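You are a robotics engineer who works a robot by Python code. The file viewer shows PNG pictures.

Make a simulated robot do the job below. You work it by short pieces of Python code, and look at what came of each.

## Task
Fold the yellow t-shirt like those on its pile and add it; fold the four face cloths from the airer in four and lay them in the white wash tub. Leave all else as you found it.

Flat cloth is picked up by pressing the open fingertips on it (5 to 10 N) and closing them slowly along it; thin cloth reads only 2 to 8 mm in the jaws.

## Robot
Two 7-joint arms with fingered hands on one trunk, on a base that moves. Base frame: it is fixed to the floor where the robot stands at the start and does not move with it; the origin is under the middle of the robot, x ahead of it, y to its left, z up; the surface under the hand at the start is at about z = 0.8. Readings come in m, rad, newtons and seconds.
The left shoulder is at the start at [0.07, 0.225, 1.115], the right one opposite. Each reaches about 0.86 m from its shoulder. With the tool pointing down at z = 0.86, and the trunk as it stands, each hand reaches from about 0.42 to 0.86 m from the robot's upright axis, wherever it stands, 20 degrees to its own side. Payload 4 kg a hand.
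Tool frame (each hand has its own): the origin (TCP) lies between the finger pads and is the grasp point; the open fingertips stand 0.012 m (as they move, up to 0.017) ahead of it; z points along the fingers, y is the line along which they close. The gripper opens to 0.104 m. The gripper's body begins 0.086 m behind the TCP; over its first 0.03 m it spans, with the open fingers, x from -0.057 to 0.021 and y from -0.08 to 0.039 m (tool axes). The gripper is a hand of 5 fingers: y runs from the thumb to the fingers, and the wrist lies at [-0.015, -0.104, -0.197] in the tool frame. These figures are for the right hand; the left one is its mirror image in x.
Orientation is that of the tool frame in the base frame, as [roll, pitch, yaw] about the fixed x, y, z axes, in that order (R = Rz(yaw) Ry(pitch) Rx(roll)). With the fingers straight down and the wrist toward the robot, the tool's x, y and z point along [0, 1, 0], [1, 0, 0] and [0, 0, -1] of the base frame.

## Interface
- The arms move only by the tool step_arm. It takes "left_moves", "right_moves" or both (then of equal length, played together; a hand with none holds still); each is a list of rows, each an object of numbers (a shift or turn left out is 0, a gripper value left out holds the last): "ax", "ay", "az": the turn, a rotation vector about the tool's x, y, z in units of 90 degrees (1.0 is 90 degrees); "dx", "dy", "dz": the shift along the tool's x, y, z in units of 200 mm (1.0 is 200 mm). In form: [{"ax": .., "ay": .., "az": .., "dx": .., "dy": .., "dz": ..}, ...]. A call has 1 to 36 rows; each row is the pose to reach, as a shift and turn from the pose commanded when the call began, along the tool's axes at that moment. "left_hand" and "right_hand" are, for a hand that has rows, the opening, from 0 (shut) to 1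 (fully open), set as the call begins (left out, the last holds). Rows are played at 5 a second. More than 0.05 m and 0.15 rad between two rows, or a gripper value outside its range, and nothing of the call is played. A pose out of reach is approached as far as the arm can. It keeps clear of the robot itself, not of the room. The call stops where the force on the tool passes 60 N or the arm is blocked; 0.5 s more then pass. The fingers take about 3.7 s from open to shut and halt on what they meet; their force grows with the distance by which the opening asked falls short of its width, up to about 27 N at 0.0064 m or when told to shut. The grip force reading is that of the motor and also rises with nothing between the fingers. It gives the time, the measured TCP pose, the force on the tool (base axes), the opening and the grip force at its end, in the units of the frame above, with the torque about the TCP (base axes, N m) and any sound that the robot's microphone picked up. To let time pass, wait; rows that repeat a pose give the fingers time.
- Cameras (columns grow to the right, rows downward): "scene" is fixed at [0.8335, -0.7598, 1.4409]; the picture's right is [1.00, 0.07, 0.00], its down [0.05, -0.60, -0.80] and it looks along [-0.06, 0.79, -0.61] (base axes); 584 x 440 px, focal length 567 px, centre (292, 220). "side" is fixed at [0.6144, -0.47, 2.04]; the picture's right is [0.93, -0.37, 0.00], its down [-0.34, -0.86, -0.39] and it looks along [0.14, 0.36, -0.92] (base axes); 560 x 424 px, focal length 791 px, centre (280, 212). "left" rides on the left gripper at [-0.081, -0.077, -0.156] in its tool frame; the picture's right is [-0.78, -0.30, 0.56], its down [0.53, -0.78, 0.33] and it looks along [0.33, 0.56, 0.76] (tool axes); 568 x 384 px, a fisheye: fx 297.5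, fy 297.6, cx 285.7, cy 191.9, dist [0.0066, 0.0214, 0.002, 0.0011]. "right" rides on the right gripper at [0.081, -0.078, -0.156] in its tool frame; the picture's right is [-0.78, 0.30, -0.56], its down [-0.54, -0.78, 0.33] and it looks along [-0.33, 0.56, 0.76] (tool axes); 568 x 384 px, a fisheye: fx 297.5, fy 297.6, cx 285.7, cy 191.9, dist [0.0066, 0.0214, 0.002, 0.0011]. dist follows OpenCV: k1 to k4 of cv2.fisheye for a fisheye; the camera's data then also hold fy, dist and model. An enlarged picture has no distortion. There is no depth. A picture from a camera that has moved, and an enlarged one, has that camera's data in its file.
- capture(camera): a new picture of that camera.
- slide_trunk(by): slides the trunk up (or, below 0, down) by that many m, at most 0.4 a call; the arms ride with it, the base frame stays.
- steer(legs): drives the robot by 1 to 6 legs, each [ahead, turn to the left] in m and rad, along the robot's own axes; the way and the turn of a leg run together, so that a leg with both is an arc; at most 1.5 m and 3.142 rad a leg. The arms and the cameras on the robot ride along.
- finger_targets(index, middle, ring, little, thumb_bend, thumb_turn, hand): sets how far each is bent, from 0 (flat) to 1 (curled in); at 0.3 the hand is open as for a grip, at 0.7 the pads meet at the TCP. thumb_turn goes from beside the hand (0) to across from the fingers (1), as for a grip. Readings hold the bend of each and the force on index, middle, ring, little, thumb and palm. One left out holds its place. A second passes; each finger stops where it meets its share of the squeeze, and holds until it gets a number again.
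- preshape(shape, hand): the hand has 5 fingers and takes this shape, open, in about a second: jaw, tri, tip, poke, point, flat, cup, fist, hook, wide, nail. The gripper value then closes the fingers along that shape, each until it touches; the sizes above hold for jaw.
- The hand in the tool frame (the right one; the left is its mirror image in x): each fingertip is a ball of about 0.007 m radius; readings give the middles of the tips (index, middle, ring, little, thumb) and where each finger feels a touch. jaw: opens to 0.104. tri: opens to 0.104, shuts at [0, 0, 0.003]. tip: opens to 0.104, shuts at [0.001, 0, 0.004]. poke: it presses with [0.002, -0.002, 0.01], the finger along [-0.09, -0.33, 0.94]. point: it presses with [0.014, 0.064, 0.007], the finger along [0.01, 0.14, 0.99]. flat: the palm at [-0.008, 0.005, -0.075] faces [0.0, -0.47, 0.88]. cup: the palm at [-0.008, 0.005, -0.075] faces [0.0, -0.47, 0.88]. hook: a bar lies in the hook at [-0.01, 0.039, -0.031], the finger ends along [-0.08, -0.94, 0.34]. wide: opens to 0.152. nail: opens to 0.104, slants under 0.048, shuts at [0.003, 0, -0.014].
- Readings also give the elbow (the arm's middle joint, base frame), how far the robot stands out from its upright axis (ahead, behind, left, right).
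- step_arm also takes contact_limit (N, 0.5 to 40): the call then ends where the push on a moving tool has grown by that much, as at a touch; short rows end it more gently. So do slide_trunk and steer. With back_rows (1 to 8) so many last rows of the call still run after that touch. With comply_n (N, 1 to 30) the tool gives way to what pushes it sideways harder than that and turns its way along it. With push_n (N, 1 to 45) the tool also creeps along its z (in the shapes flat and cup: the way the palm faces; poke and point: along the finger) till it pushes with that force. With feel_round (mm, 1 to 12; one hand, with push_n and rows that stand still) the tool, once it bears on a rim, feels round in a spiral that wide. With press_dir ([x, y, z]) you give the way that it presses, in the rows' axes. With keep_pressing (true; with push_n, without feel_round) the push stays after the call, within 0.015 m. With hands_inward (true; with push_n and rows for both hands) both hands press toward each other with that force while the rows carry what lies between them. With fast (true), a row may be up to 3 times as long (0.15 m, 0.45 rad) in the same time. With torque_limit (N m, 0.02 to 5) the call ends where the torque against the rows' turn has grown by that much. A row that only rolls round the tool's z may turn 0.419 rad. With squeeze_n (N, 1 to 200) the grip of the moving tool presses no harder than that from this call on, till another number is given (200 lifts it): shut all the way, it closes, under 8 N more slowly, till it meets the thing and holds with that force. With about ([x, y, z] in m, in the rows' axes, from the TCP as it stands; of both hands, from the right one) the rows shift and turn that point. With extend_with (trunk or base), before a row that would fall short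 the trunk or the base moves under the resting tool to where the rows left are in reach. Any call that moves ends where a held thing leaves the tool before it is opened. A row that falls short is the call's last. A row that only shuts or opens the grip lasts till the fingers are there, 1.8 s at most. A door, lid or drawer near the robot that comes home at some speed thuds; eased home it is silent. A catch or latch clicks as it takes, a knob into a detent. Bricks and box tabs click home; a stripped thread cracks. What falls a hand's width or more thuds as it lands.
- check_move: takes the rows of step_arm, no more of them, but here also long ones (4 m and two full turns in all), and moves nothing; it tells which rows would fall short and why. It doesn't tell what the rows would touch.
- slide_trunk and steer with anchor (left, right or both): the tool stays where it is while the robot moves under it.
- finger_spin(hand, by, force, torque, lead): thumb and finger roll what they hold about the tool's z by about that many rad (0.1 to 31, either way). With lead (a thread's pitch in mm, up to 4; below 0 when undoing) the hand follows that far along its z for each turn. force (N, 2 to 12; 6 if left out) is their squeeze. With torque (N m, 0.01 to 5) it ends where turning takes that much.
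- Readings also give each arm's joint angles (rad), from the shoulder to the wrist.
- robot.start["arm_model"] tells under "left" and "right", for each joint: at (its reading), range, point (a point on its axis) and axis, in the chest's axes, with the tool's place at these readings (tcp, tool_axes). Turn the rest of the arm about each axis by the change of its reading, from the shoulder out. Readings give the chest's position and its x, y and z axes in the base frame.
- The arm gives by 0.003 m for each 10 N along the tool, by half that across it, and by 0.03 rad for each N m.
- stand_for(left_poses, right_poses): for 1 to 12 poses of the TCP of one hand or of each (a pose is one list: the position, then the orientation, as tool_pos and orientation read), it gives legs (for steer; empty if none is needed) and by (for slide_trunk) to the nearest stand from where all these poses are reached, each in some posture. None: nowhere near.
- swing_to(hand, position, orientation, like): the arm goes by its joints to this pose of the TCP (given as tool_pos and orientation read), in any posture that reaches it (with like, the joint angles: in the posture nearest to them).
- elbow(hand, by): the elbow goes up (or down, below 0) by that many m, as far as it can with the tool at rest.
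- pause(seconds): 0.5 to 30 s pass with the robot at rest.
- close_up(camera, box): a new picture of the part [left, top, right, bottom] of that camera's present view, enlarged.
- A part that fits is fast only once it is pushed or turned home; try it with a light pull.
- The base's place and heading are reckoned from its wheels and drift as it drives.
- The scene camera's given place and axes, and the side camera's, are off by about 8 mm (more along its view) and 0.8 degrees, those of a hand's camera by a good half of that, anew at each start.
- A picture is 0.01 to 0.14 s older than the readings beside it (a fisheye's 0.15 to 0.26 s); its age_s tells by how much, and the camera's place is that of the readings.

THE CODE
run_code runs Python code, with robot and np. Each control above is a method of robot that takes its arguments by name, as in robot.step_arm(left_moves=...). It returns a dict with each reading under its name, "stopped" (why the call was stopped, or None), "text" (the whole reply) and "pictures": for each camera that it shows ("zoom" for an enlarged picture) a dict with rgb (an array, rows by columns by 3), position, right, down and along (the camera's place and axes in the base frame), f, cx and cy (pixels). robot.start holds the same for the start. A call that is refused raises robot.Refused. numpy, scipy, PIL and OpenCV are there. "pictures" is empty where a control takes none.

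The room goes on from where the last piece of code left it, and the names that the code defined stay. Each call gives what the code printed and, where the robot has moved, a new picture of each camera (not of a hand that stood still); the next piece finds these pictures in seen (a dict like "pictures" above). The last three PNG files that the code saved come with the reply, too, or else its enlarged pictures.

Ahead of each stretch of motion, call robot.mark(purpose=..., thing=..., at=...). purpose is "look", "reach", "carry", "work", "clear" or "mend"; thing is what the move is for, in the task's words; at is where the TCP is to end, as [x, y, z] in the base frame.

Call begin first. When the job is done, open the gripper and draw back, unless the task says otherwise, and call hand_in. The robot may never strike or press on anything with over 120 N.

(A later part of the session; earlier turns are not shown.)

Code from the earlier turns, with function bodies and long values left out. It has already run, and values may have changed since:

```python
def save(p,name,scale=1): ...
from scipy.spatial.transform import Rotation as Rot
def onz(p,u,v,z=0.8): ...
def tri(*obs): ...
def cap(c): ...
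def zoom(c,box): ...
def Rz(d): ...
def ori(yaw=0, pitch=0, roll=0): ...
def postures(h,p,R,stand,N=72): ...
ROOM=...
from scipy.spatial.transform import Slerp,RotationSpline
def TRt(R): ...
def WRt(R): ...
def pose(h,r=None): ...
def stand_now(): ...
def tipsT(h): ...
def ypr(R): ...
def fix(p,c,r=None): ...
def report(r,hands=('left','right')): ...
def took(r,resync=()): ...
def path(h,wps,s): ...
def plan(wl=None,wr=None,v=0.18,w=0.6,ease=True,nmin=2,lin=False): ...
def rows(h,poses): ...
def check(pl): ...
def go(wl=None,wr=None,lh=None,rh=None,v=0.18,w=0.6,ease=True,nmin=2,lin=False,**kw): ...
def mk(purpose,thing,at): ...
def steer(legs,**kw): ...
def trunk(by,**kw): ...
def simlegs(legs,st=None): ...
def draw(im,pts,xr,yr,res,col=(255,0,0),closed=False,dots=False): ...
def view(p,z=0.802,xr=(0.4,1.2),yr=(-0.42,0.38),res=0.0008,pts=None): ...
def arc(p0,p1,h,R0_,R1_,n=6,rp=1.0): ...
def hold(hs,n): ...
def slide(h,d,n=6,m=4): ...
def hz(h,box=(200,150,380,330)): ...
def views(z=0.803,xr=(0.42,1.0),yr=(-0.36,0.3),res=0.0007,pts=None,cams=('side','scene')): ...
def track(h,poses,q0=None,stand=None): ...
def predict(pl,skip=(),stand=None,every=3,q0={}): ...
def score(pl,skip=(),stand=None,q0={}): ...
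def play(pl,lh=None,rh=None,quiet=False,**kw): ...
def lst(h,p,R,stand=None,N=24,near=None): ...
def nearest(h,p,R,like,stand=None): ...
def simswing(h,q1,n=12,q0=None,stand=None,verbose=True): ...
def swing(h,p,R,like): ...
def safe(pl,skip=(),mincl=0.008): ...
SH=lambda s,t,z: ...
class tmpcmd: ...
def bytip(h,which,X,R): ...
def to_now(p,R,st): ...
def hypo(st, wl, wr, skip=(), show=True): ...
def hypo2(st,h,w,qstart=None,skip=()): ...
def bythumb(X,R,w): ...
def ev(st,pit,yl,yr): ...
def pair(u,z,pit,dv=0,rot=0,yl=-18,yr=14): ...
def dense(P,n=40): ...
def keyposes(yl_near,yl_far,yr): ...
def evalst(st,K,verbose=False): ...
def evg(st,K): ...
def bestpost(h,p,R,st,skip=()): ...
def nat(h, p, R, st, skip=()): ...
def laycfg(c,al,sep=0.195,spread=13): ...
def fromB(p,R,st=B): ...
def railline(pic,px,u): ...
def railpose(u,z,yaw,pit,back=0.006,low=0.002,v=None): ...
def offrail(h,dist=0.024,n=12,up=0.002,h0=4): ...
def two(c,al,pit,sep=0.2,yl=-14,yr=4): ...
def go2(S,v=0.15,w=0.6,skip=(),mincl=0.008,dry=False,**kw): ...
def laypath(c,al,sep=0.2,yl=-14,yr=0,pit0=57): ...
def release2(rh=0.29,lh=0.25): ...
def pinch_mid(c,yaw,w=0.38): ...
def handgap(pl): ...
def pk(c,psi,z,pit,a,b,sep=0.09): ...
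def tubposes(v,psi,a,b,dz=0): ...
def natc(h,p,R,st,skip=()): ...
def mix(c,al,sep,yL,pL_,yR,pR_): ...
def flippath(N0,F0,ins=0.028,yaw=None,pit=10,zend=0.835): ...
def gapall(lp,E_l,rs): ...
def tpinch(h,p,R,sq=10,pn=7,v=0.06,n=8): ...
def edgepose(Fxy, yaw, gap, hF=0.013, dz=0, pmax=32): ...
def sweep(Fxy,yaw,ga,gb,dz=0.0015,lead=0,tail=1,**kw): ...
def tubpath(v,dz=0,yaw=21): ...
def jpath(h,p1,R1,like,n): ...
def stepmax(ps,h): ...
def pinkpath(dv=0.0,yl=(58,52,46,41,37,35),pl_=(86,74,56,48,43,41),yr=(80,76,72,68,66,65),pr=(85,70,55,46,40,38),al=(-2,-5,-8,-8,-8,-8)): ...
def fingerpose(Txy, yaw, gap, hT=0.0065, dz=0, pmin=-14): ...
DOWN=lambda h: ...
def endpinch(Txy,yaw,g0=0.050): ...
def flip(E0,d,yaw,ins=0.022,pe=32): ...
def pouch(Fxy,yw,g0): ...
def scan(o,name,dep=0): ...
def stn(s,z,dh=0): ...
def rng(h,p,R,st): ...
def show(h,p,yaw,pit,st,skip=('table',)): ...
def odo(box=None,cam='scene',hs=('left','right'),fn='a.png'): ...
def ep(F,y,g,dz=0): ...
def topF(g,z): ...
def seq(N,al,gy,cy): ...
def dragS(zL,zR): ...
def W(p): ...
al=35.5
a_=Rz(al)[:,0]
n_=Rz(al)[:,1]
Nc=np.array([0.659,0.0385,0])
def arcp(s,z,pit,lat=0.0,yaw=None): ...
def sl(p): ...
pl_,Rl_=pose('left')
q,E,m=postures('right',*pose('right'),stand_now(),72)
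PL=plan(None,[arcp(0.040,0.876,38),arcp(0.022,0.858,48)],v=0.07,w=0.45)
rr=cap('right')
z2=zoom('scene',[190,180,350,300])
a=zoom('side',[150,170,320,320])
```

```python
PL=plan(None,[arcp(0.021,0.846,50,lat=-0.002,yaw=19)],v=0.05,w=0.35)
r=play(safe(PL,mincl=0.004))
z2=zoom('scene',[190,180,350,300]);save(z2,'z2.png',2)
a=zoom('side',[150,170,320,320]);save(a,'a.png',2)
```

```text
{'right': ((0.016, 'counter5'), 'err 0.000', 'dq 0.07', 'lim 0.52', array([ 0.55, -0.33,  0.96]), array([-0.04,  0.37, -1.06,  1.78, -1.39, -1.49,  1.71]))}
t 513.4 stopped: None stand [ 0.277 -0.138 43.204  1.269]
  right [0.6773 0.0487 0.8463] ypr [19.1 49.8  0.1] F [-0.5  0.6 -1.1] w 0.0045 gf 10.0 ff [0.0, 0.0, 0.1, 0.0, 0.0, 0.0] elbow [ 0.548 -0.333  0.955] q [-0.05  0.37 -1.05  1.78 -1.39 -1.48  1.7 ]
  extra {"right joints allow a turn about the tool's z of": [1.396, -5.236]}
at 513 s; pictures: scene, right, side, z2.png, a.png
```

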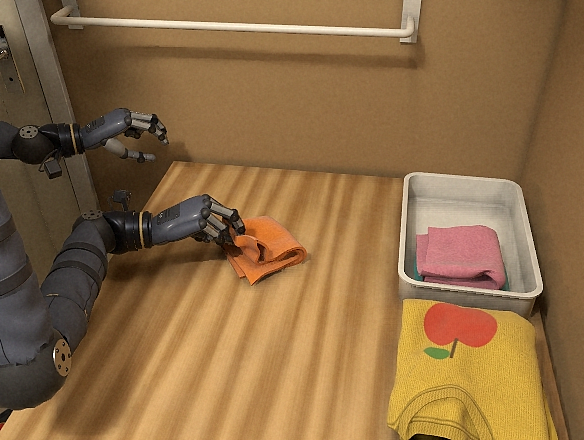

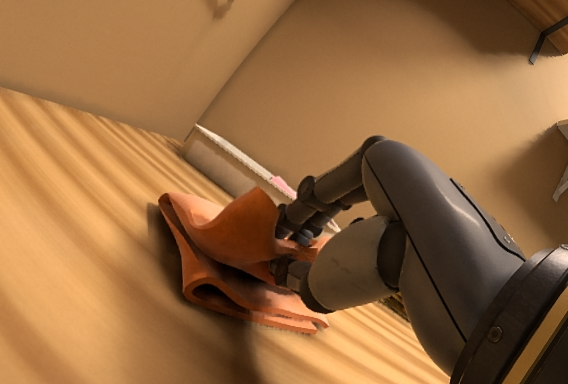

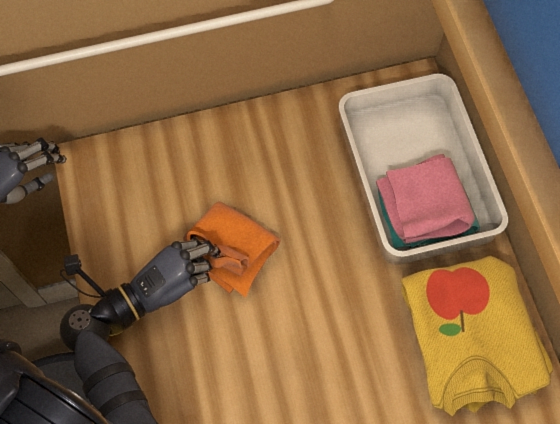

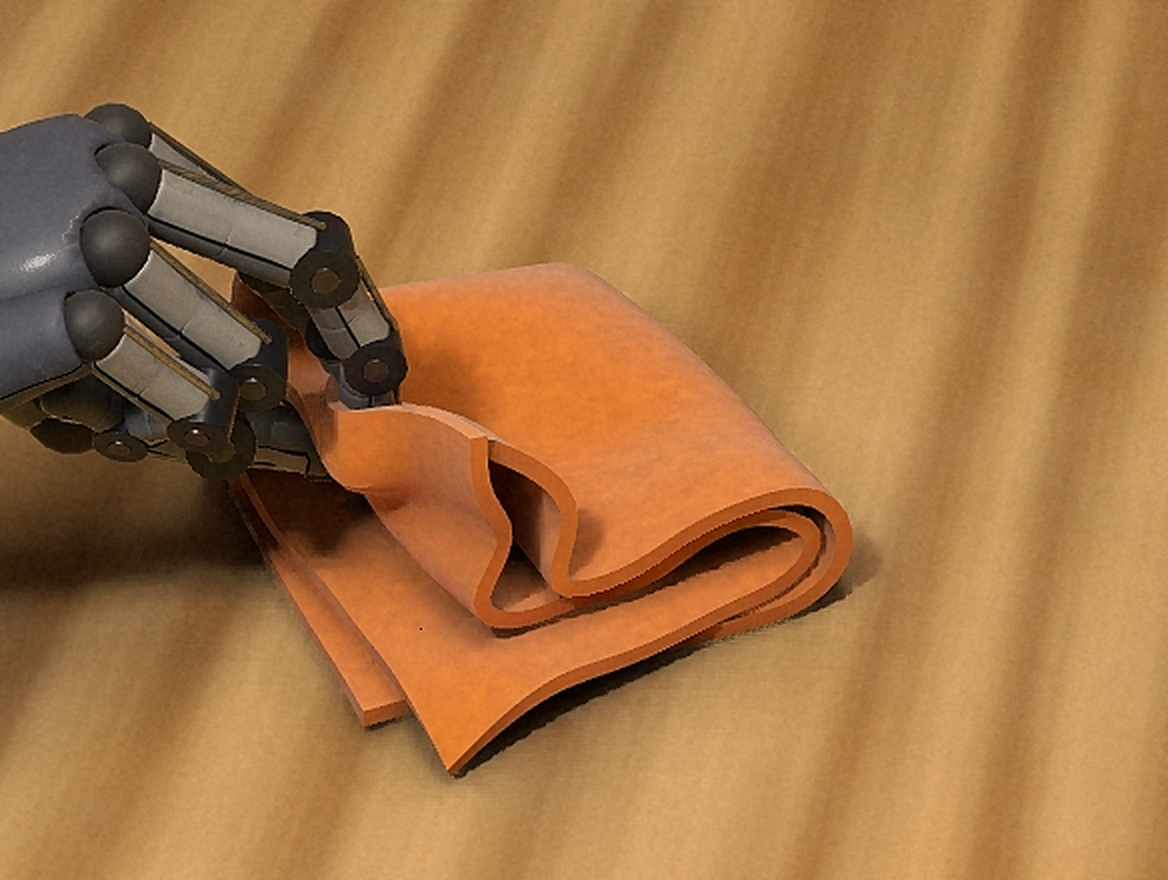

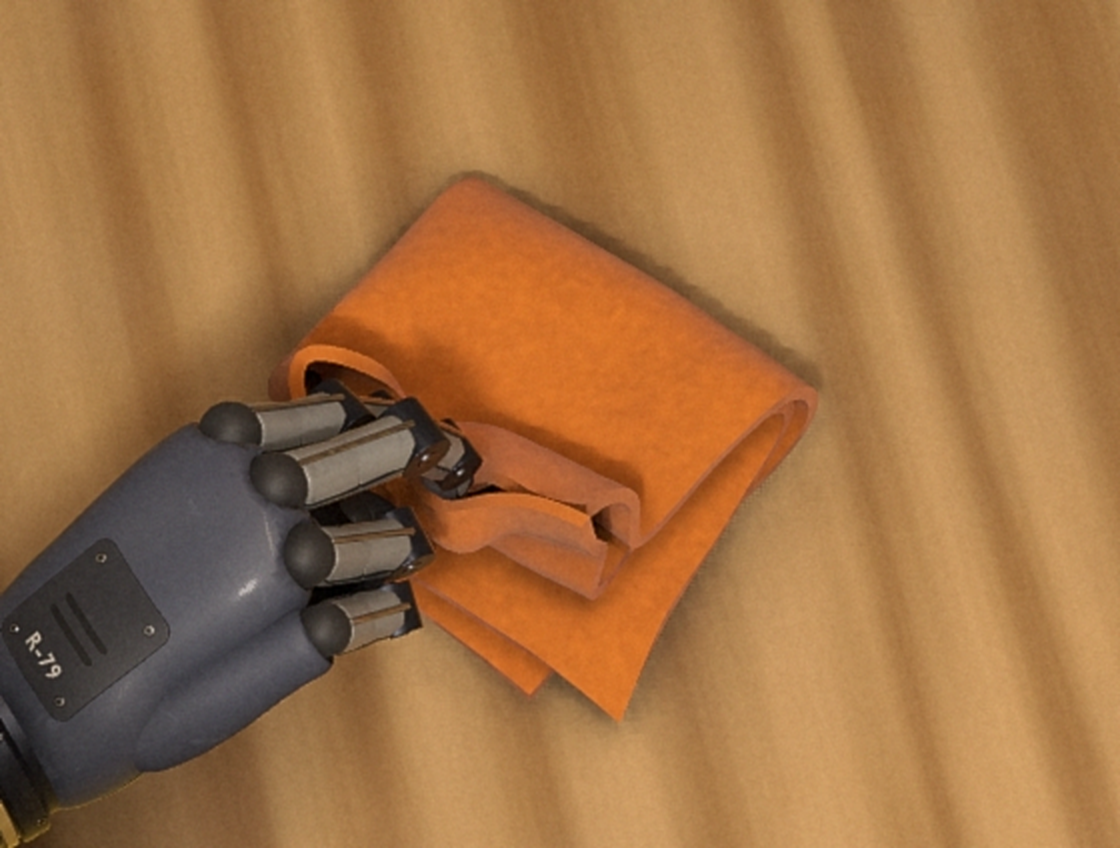

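```python
p,R=pose('right');bk=-Rz(27)[:,0]
pe=p+bk*0.05+[0,0,0.022]
mk('clear','orange face cloth',pe)
PL={'right':slide('right',R[:,1]*0.004,4,0)['right'] if False else slide('right',R[:,1]*0.005,4,0)}
r=play(PL,rh=0.27,quiet=True)
PL=plan(None,[(p+bk*0.025+[0,0,0.008],ori(21,47)),(pe,ori(26,40))],v=0.06,w=0.4)
r=play(safe(PL,mincl=0.004))
z2=zoom('scene',[190,180,350,300]);save(z2,'z2.png',2)
a=zoom('side',[150,170,320,320]);save(a,'a.png',2)
rr=cap('right');save(rr,'r.png',2)
```

```text
{'right': ((0.01, 'counter5'), 'err 0.000', 'dq 0.08', 'lim 0.45', array([ 0.55, -0.37,  0.97]), array([-0.14,  0.47, -1.08,  2.06, -1.25, -1.44,  1.53]))}
t 516.4 stopped: None stand [ 0.277 -0.138 43.204  1.269]
  right [0.6323 0.0259 0.8691] ypr [26.1 39.9  0.1] F [ 0.2 -0.9 -3.9] w 0.0281 gf 0.0 ff [0.0, 0.0, 0.0, 0.0, 0.1, 0.1] elbow [ 0.55  -0.373  0.968] q [-0.14  0.47 -1.08  2.07 -1.25 -1.45  1.52]
  extra {"right joints allow a turn about the tool's z of": [1.396, -5.411]}
at 516 s; pictures: scene, right, side, z2.png, a.png, r.png
```

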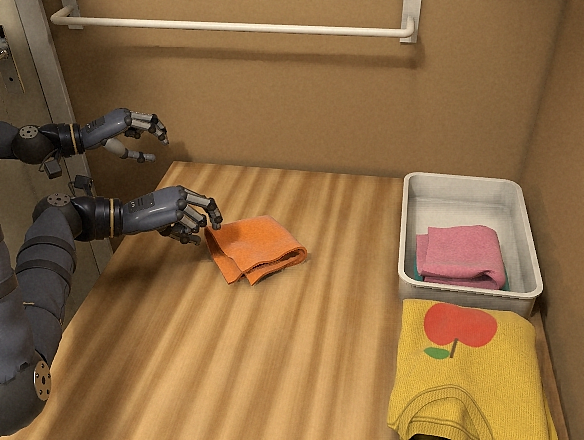

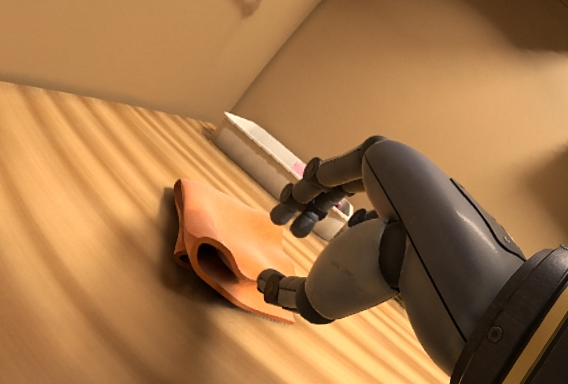

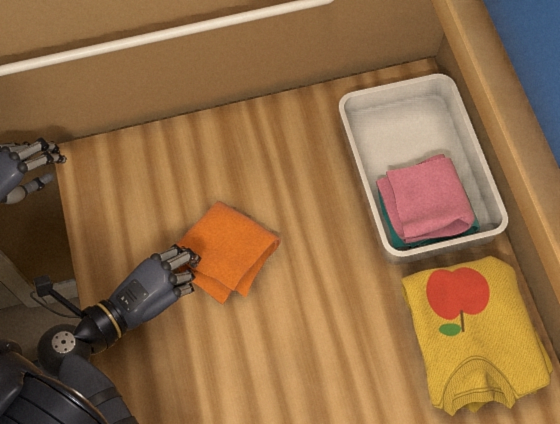

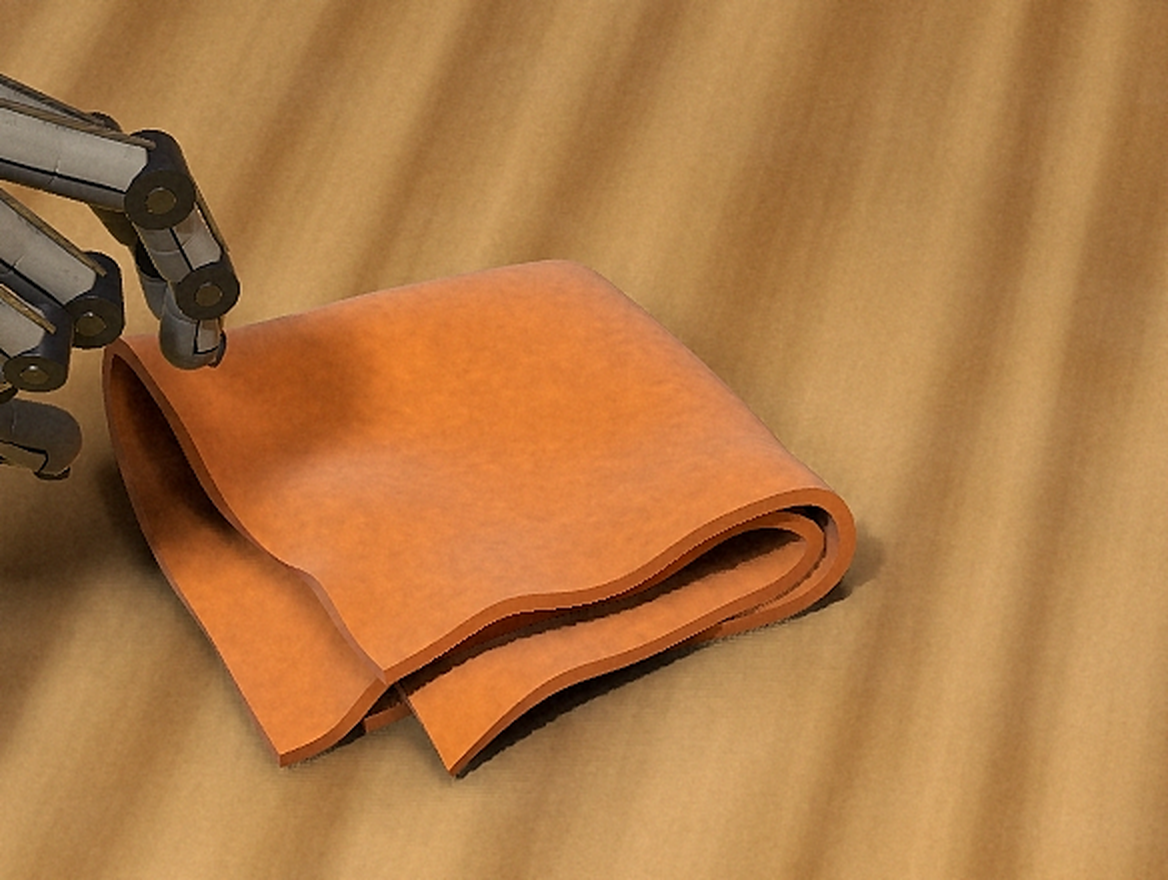

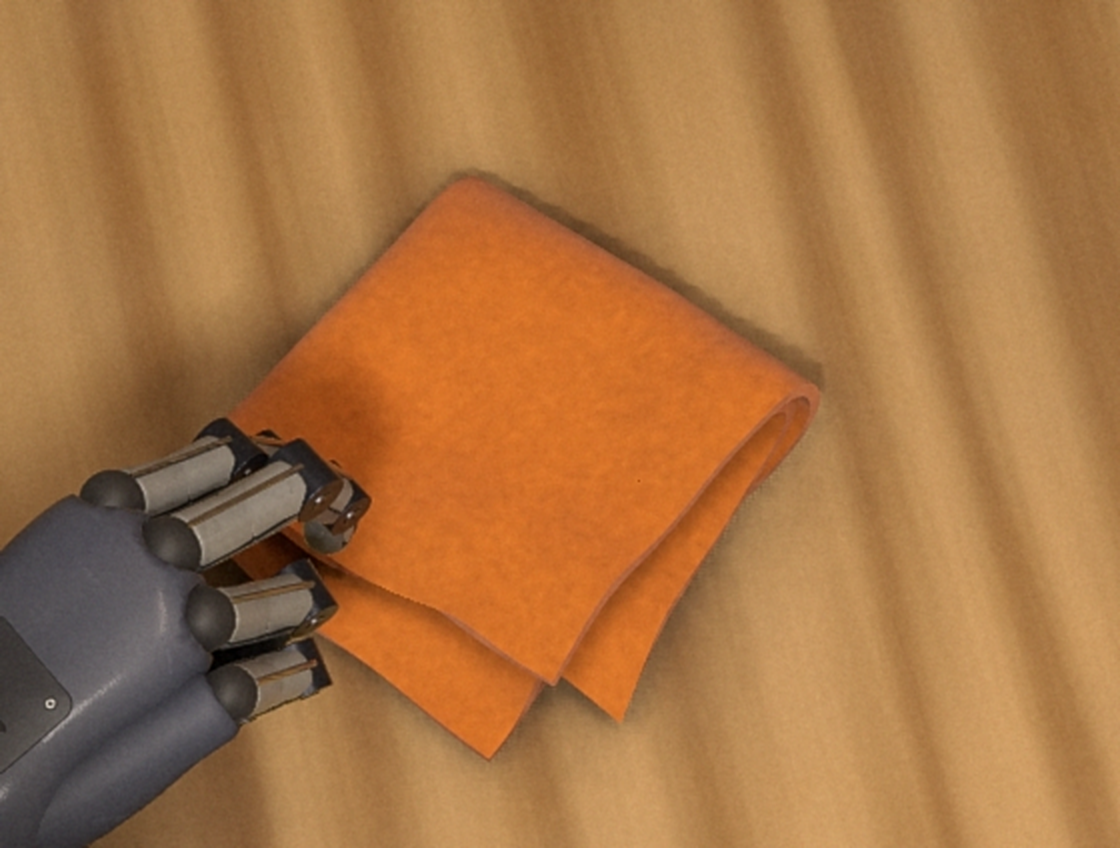

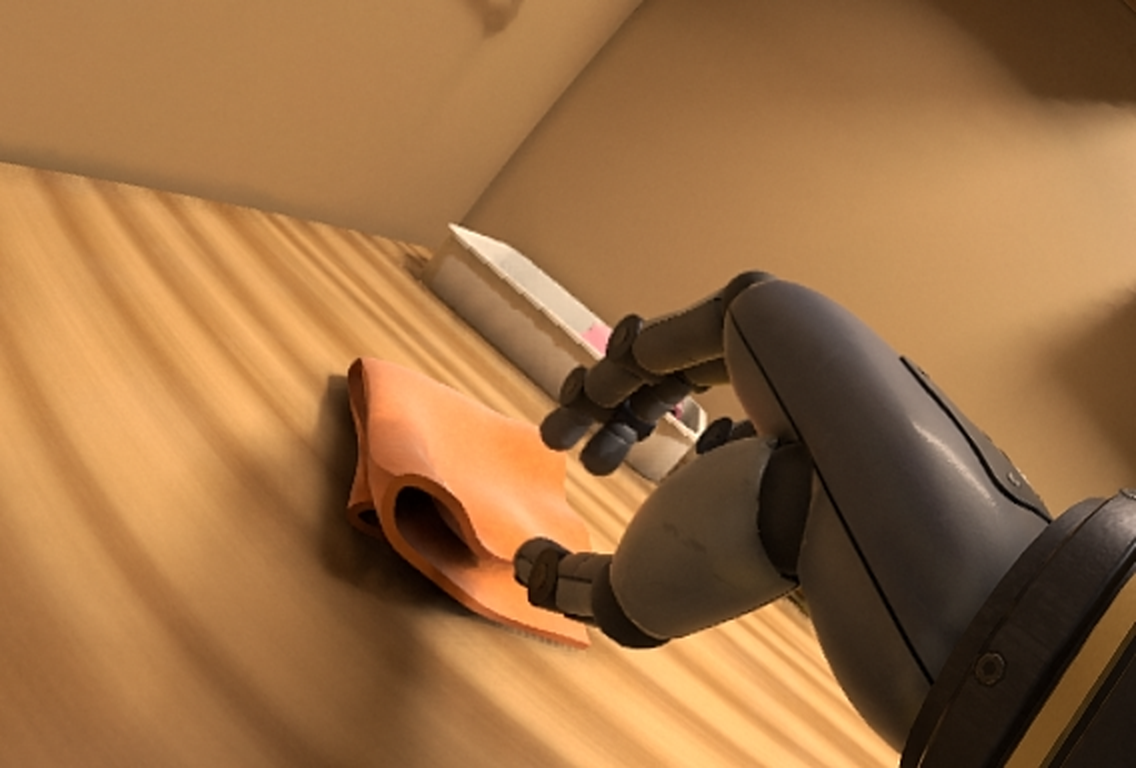

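```python
c3=onz(z2,281/2,768/2,0.7994);c4,e=tri((z2,386/2,678/2),(a,555/2,685/2));c2=onz(z2,453/2,777/2,0.7994)
print('c3',c3.round(4),sl(c3),sl(onz(a,490/2,758/2,0.804)),'c4',c4.round(4),sl(c4),e,'c2',sl(c2))
fl,e=tri((z2,110/2,350/2),(rr,400/2,480/2));print('fold top corner',fl.round(4),sl(fl),e)
print('spine',sl(onz(a,470/2,175/2,0.812)),sl(onz(a,820/2,392/2,0.815)))
for px in [(200,620),(160,560)]: print('edge3',sl(onz(z2,px[0]/2,px[1]/2,0.806)))
for px in [(400,690),(330,643)]: print('edge3',sl(onz(a,px[0]/2,px[1]/2,0.808)))
for px in [(445,612),(300,547)]: print('edge4',sl(onz(a,px[0]/2,px[1]/2,0.824)))
```

```text
c3 [ 0.6762 -0.0218  0.7994] (np.float64(-0.021), np.float64(-0.0591), np.float64(0.799)) (np.float64(-0.0212), np.float64(-0.06), np.float64(0.804)) c4 [ 0.6993 -0.0117  0.8208] (np.float64(0.0037), np.float64(-0.0643), np.float64(0.821)) [0.0002, 0.0002] c2 (np.float64(0.0125), np.float64(-0.0791), np.float64(0.799))
fold top corner [0.6138 0.0695 0.8414] (np.float64(-0.0188), np.float64(0.0514), np.float64(0.841)) [0.0006, 0.0006]
spine (np.float64(0.1098), np.float64(0.061), np.float64(0.812)) (np.float64(0.1215), np.float64(-0.0645), np.float64(0.815))
edge3 (np.float64(-0.0223), np.float64(-0.011), np.float64(0.806))
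edge3 (np.float64(-0.0236), np.float64(0.0133), np.float64(0.806))
edge3 (np.float64(-0.0231), np.float64(-0.028), np.float64(0.808))
edge3 (np.float64(-0.0253), np.float64(-0.0032), np.float64(0.808))
edge4 (np.float64(-0.0006), np.float64(-0.0269), np.float64(0.824))
edge4 (np.float64(-0.0122), np.float64(0.0179), np.float64(0.824))
at 516 s; pictures: none, as the robot has not moved
```

```python
yg=al+19;Fg=(Nc+a_*0.055-n_*0.017)[:2];g0=0.094
print('thumb start',sl(np.r_[Fg-Rz(yg)[:2,0]*g0,0.8]))
hov=edgepose(Fg,yg,g0,dz=0.028)
PL1=plan(None,[(np.array([0.655,0.018,0.872]),ori(42,24)),hov],v=0.12,w=0.7)
predict(PL1,skip=('table',))
full={'right':PL1['right']+[edgepose(Fg,yg,g0,dz=0.005)]+[edgepose(Fg,yg,g) for g in np.linspace(g0,0.02,8)]}
print(score(full,('table',)))
carry=[(np.array([0.725,0.065,0.93]),ori(48,27)),(np.array([0.80,0.105,0.99]),ori(38,26)),(np.array([0.90,0.15,1.012]),ori(28,25))]+tubpath(0.172,0,22)
o=track('right',full['right']);qg=o[-1][0]
ks=[full['right'][-1]]+carry;seqp=[]
for (p0,Ra),(p1,Rb) in zip(ks[:-1],ks[1:]):
    sp=Slerp([0,1],Rot.from_matrix([Ra,Rb]))
    for t in (0.33,0.67,1): seqp.append((p0+(p1-p0)*t,sp(t).as_matrix()))
predict({'right':seqp},skip=('table','tub'),q0={'right':qg},every=3)
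```

```text
thumb start (np.float64(-0.0339), np.float64(-0.0476), np.float64(0.8))
right 2 [0.645 0.02  0.872] elbow [ 0.59 -0.4   0.99] q [-0.1   0.63 -1.02  2.23 -0.93 -1.32  1.39] err 0.0 0.0 (0.03, 'counter5')
right 5 [0.675 0.018 0.857] elbow [ 0.67 -0.41  1.04] q [ 0.09  0.85 -0.94  2.27 -0.25 -1.12  1.16] err 0.0 0.0 (0.059, 'scoop5')
right 7 [0.686 0.018 0.845] elbow [ 0.69 -0.4   1.05] q [ 0.17  0.89 -0.95  2.22 -0.06 -1.05  1.07] err 0.0 0.0 (0.072, 'scoop5')
{'right': ((0.01, 'counter5'), 'err 0.000', 'dq 0.27', 'lim 0.21', array([ 0.62, -0.42,  1.02]), array([-0.09,  0.74, -0.81,  1.97, -0.84, -0.67,  1.47]))}
right 2 [0.725 0.065 0.93 ] elbow [ 0.67 -0.39  1.03] q [ 0.13  0.79 -0.81  2.28 -0.33 -1.1   1.12] err 0.0 0.0 (0.065, 'scoop5')
right 5 [0.8   0.105 0.99 ] elbow [ 0.7  -0.31  1.03] q [ 0.4   0.66 -0.72  2.17 -0.12 -1.32  1.01] err 0.0 0.0 (0.089, 'counter5')
right 8 [0.9   0.15  1.012] elbow [ 0.72 -0.24  1.04] q [ 0.64  0.52 -0.68  1.81 -0.07 -1.33  0.97] err 0.0 0.0 (0.086, 'rail16')
right 11 [1.01  0.178 1.005] elbow [ 0.74 -0.19  1.07] q [ 0.81  0.43 -0.67  1.36 -0.11 -1.1   0.98] err 0.0 0.0 (0.043, 'rail16')
right 14 [1.088 0.18  0.965] elbow [ 0.74 -0.16  1.08] q [ 0.88  0.38 -0.67  0.95 -0.24 -0.73  1.08] err 0.0 0.0 (0.062, 'rail16')
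right 17 [1.1   0.18  0.918] elbow [ 0.73 -0.14  1.08] q [ 0.9   0.31 -0.68  0.72 -0.38 -0.57  1.21] err 0.0 0.0 (0.053, 'back15')
right 20 [1.078 0.178 0.882] elbow [ 0.72 -0.14  1.07] q [ 0.86  0.29 -0.68  0.72 -0.33 -0.59  1.19] err 0.0 0.0 (0.07, 'back15')
right 23 [1.046 0.175 0.853] elbow [ 0.72 -0.15  1.06] q [ 0.82  0.29 -0.69  0.78 -0.18 -0.69  1.07] err 0.0 0.0 (0.093, 'back15')
right 26 [1.02  0.172 0.834] elbow [ 0.71 -0.15  1.06] q [ 0.8   0.29 -0.69  0.83 -0.07 -0.77  0.99] err 0.0 0.0 (0.111, 'back15')
at 516 s; pictures: none, as the robot has not moved
```

```python
mk('reach','orange face cloth',edgepose(Fg,yg,0.02)[0])
PL1=plan(None,[(np.array([0.652,0.016,0.878]),ori(42,24)),hov],v=0.08,w=0.5)
print(len(PL1['right']))
r=play(safe(PL1,skip=('table',),mincl=0.005),rh=(g0-0.0155)/0.104)
z2=zoom('scene',[190,180,350,300]);save(z2,'z2.png',2)
rr=cap('right');save(rr,'r.png',2)
print([sl(t) for t in tipsT('right')])
```

```text
9
{'right': ((0.01, 'counter5'), 'err 0.000', 'dq 0.20', 'lim 0.19', array([ 0.69, -0.4 ,  1.05]), array([ 0.16,  0.89, -0.94,  2.22, -0.06, -1.05,  1.07]))}
t 518.5 stopped: None stand [ 0.277 -0.138 43.204  1.269]
  right [0.6866 0.0183 0.8456] ypr [54.5  8.8  0.3] F [-0.3 -0.2 -0.1] w 0.0805 gf 0.0 ff [0.0, 0.0, 0.0, 0.0, 0.0, 0.0] elbow [ 0.687 -0.402  1.056] q [ 0.17  0.9  -0.94  2.22 -0.05 -1.05  1.07]
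  extra {"right joints allow a turn about the tool's z of": [1.745, -4.887]}
[(np.float64(0.0516), np.float64(-0.0092), np.float64(0.849)), (np.float64(0.0572), np.float64(-0.0264), np.float64(0.849)), (np.float64(0.0038), np.float64(-0.0615), np.float64(0.898)), (np.float64(0.0066), np.float64(-0.0722), np.float64(0.905)), (np.float64(-0.0338), np.float64(-0.0471), np.float64(0.835))]
at 519 s; pictures: scene, right, side, z2.png, r.png
```

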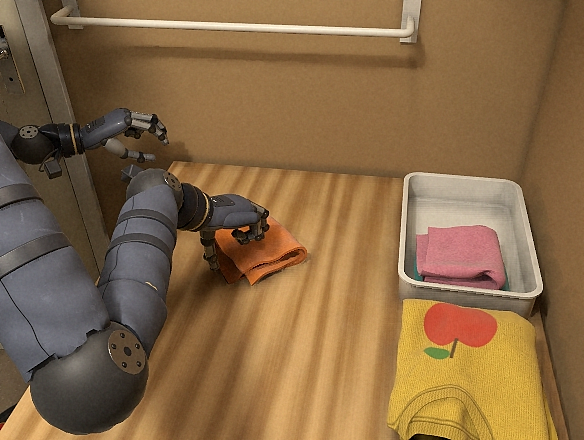

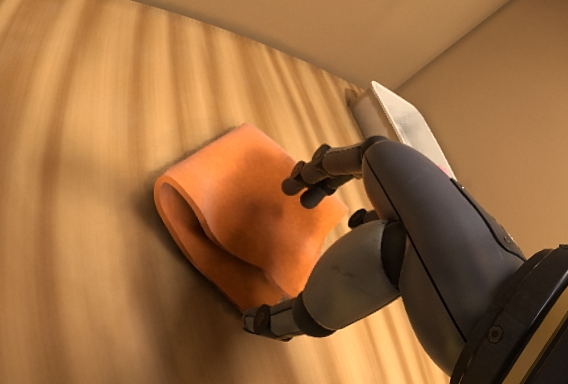

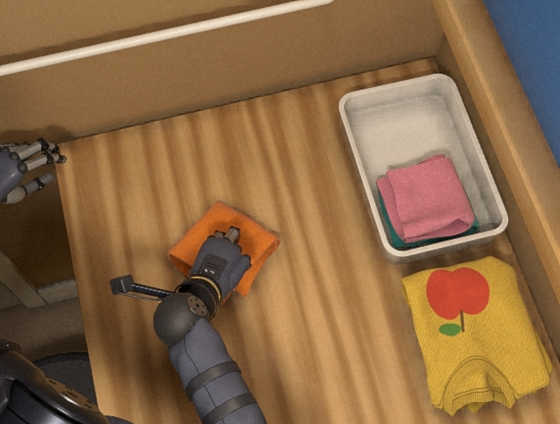

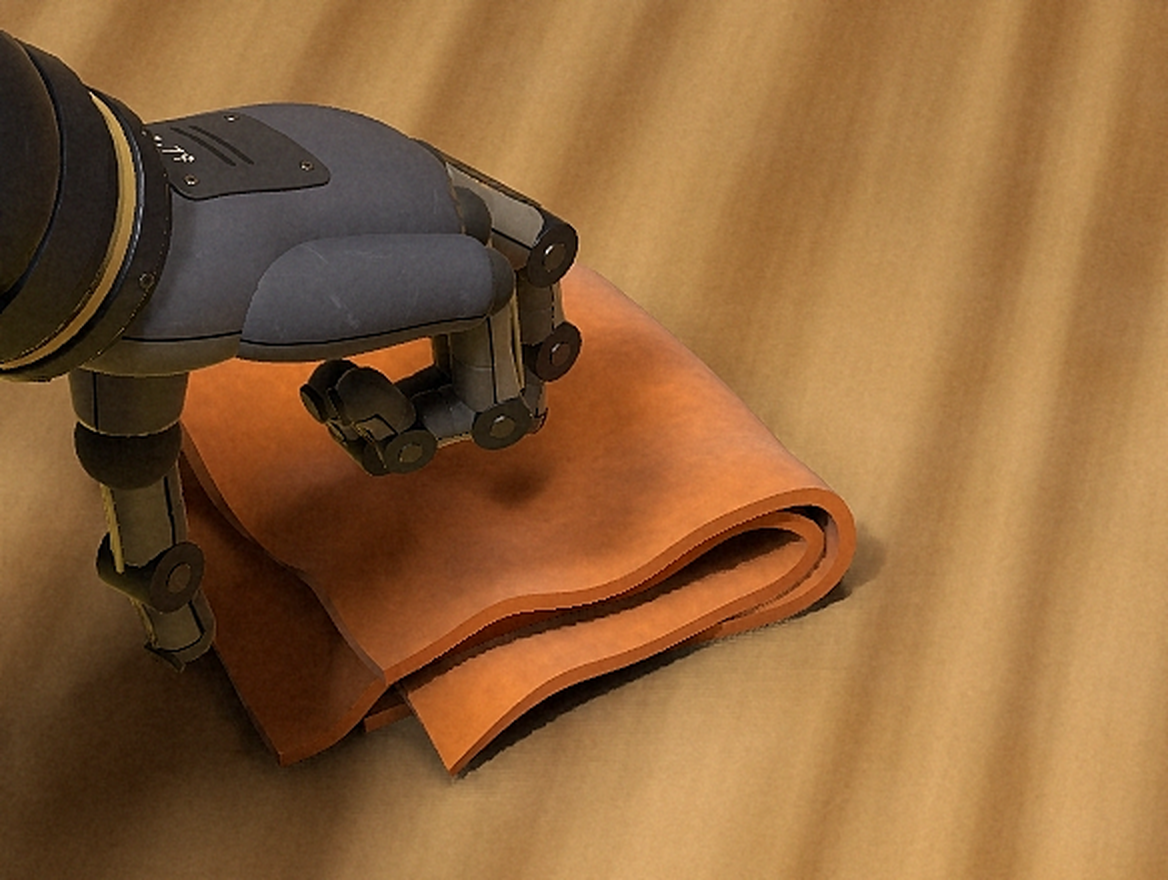

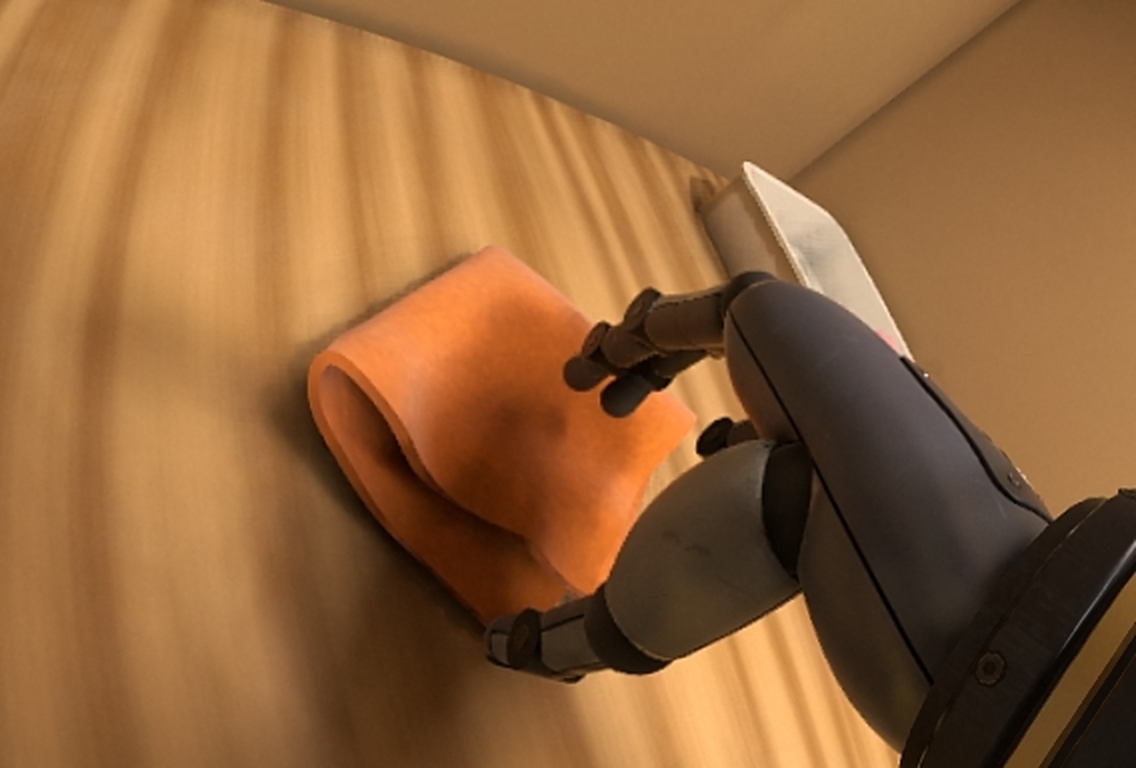

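```python
r=go(None,[edgepose(Fg,yg,g0,dz=0.005)],v=0.06,quiet=True,nmin=3)
r=play(hold(['right'],5),push_n=6)
print(edgepose(Fg,yg,g0)[0],[sl(t) for t in tipsT('right')])
z2=zoom('scene',[200,210,320,300]);save(z2,'z2.png',2)
rr=cap('right');save(rr,'r.png',2)
```

```text
t 521.0 stopped: None stand [ 0.276 -0.139 43.199  1.269]
  right [0.6864 0.0191 0.8185] ypr [54.4  8.8  0.3] F [-1.1 -0.7  6.3] w 0.0791 gf 0.2 ff [0.0, 0.1, 0.0, 0.0, 4.5, 0.0] elbow [ 0.677 -0.401  1.046] q [ 0.14  0.86 -0.95  2.14 -0.1  -0.99  1.09]
  extra {'left_mean force': [-1.72, 1.48, 2.11], 'right_mean force': [-1.26, -0.06, 4.63], 'right_touch': [None, None, None, None, [0.003, -0.0535, 0.0105]], "right joints allow a turn about the tool's z of": [1.92, -1.047]}
[0.68627884 0.01822813 0.81659614] [(np.float64(0.052), np.float64(-0.0084), np.float64(0.822)), (np.float64(0.0576), np.float64(-0.0256), np.float64(0.822)), (np.float64(0.0041), np.float64(-0.0607), np.float64(0.871)), (np.float64(0.0068), np.float64(-0.0714), np.float64(0.878)), (np.float64(-0.0335), np.float64(-0.0462), np.float64(0.808))]
at 521 s; pictures: scene, right, side, z2.png, r.png
```

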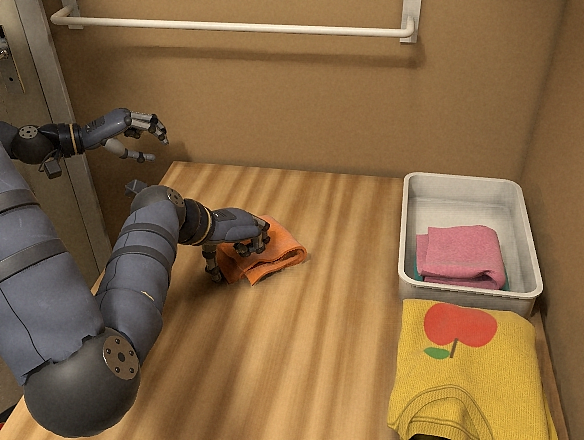

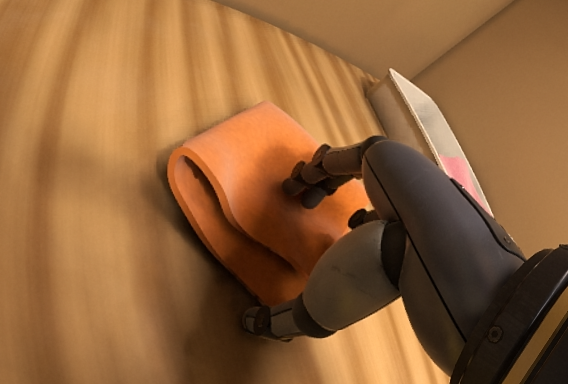

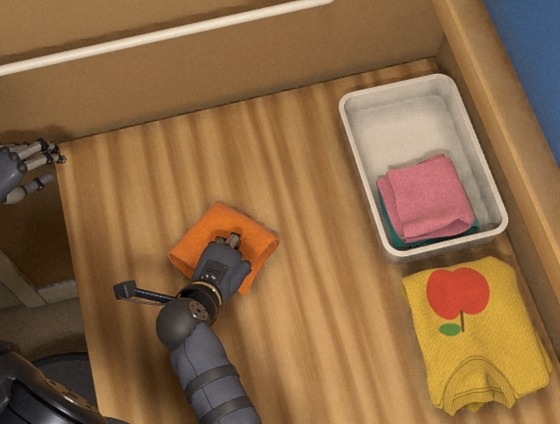

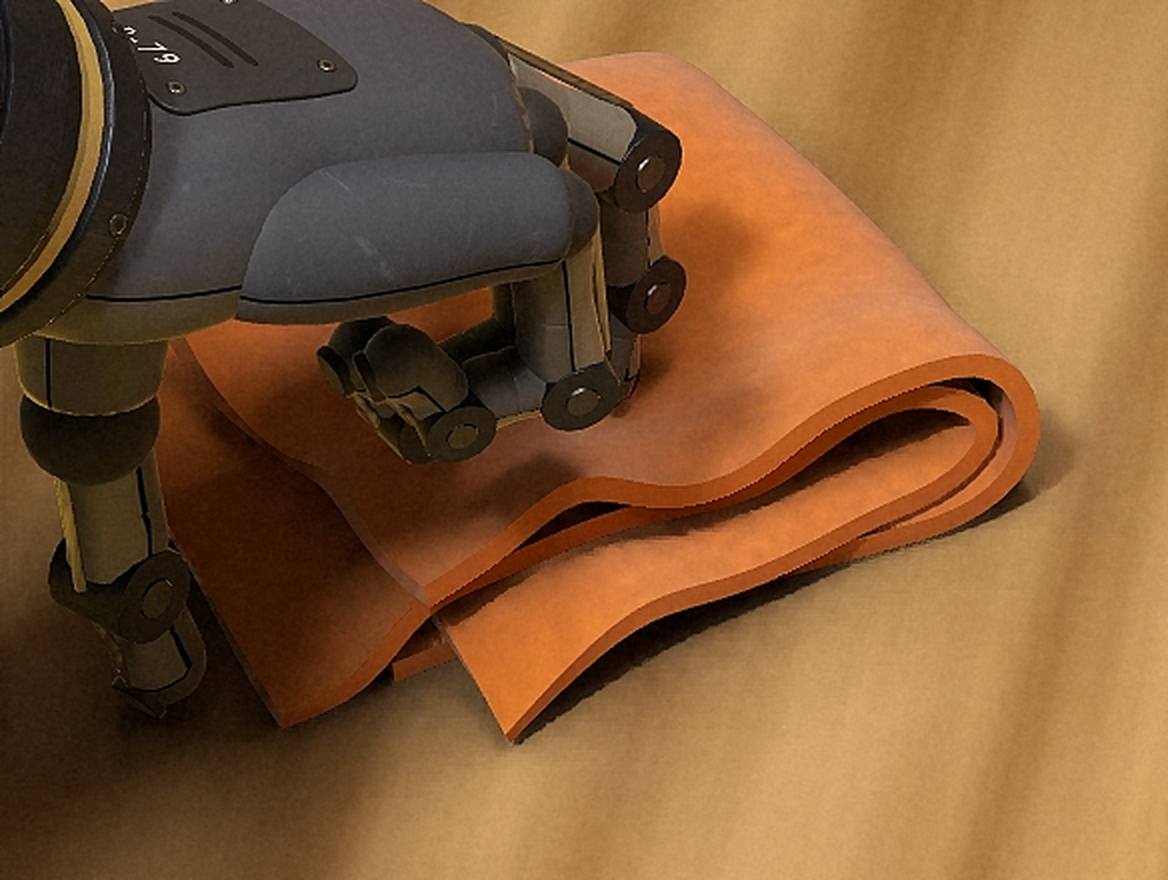

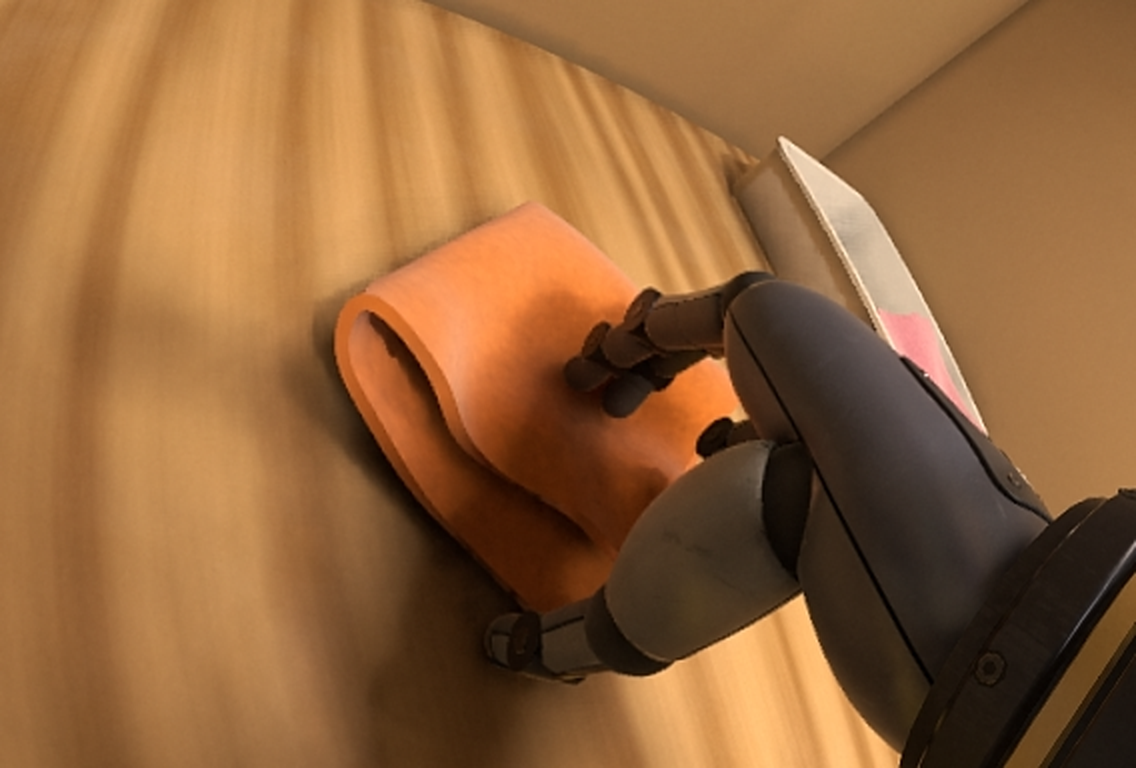

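```python
r=pouch(Fg,yg,g0)
p,R=pose('right')
mk('carry','orange face cloth',[1.03,0.172,0.836])
r=go(None,[(p+a_*0.012+[0,0,0.042],ori(yg,29))],v=0.06,nmin=3)
z2=zoom('scene',[200,190,330,290]);save(z2,'z2.png',2)
rr=cap('right');save(rr,'r.png',2)
zl=zoom('left',[440,20,568,180]);save(zl,'zl.png',2)
```

```text
t 524.9 stopped: None stand [ 0.276 -0.138 43.212  1.269]
  right [0.7038 0.043  0.8249] ypr [54.7 31.8  0.2] F [-1.9 -1.5  1.5] w 0.006 gf 9.9 ff [0.0, 0.0, 0.0, 0.1, 0.0, 0.0] elbow [ 0.617 -0.422  1.019] q [-0.12  0.75 -0.78  2.01 -0.82 -0.67  1.44]
  extra {'left_mean force': [-1.37, 1.32, 1.4], 'right_mean force': [-1.77, -1.9, 3.83], "right joints allow a turn about the tool's z of": [1.745, -1.92]}
t 526.3 stopped: None stand [ 0.277 -0.138 43.204  1.269]
  right [0.715  0.0508 0.8673] ypr [54.4 29.   0.3] F [-1.7 -0.8 -3. ] w 0.0039 gf 10.5 ff [0.0, 0.0, 0.1, 0.0, 0.0, 0.0] elbow [ 0.648 -0.417  1.034] q [-0.02  0.82 -0.8   2.14 -0.54 -0.79  1.26]
  extra {"right joints allow a turn about the tool's z of": [1.745, -1.571]}
at 526 s; pictures: scene, right, side, z2.png, r.png, zl.png
```

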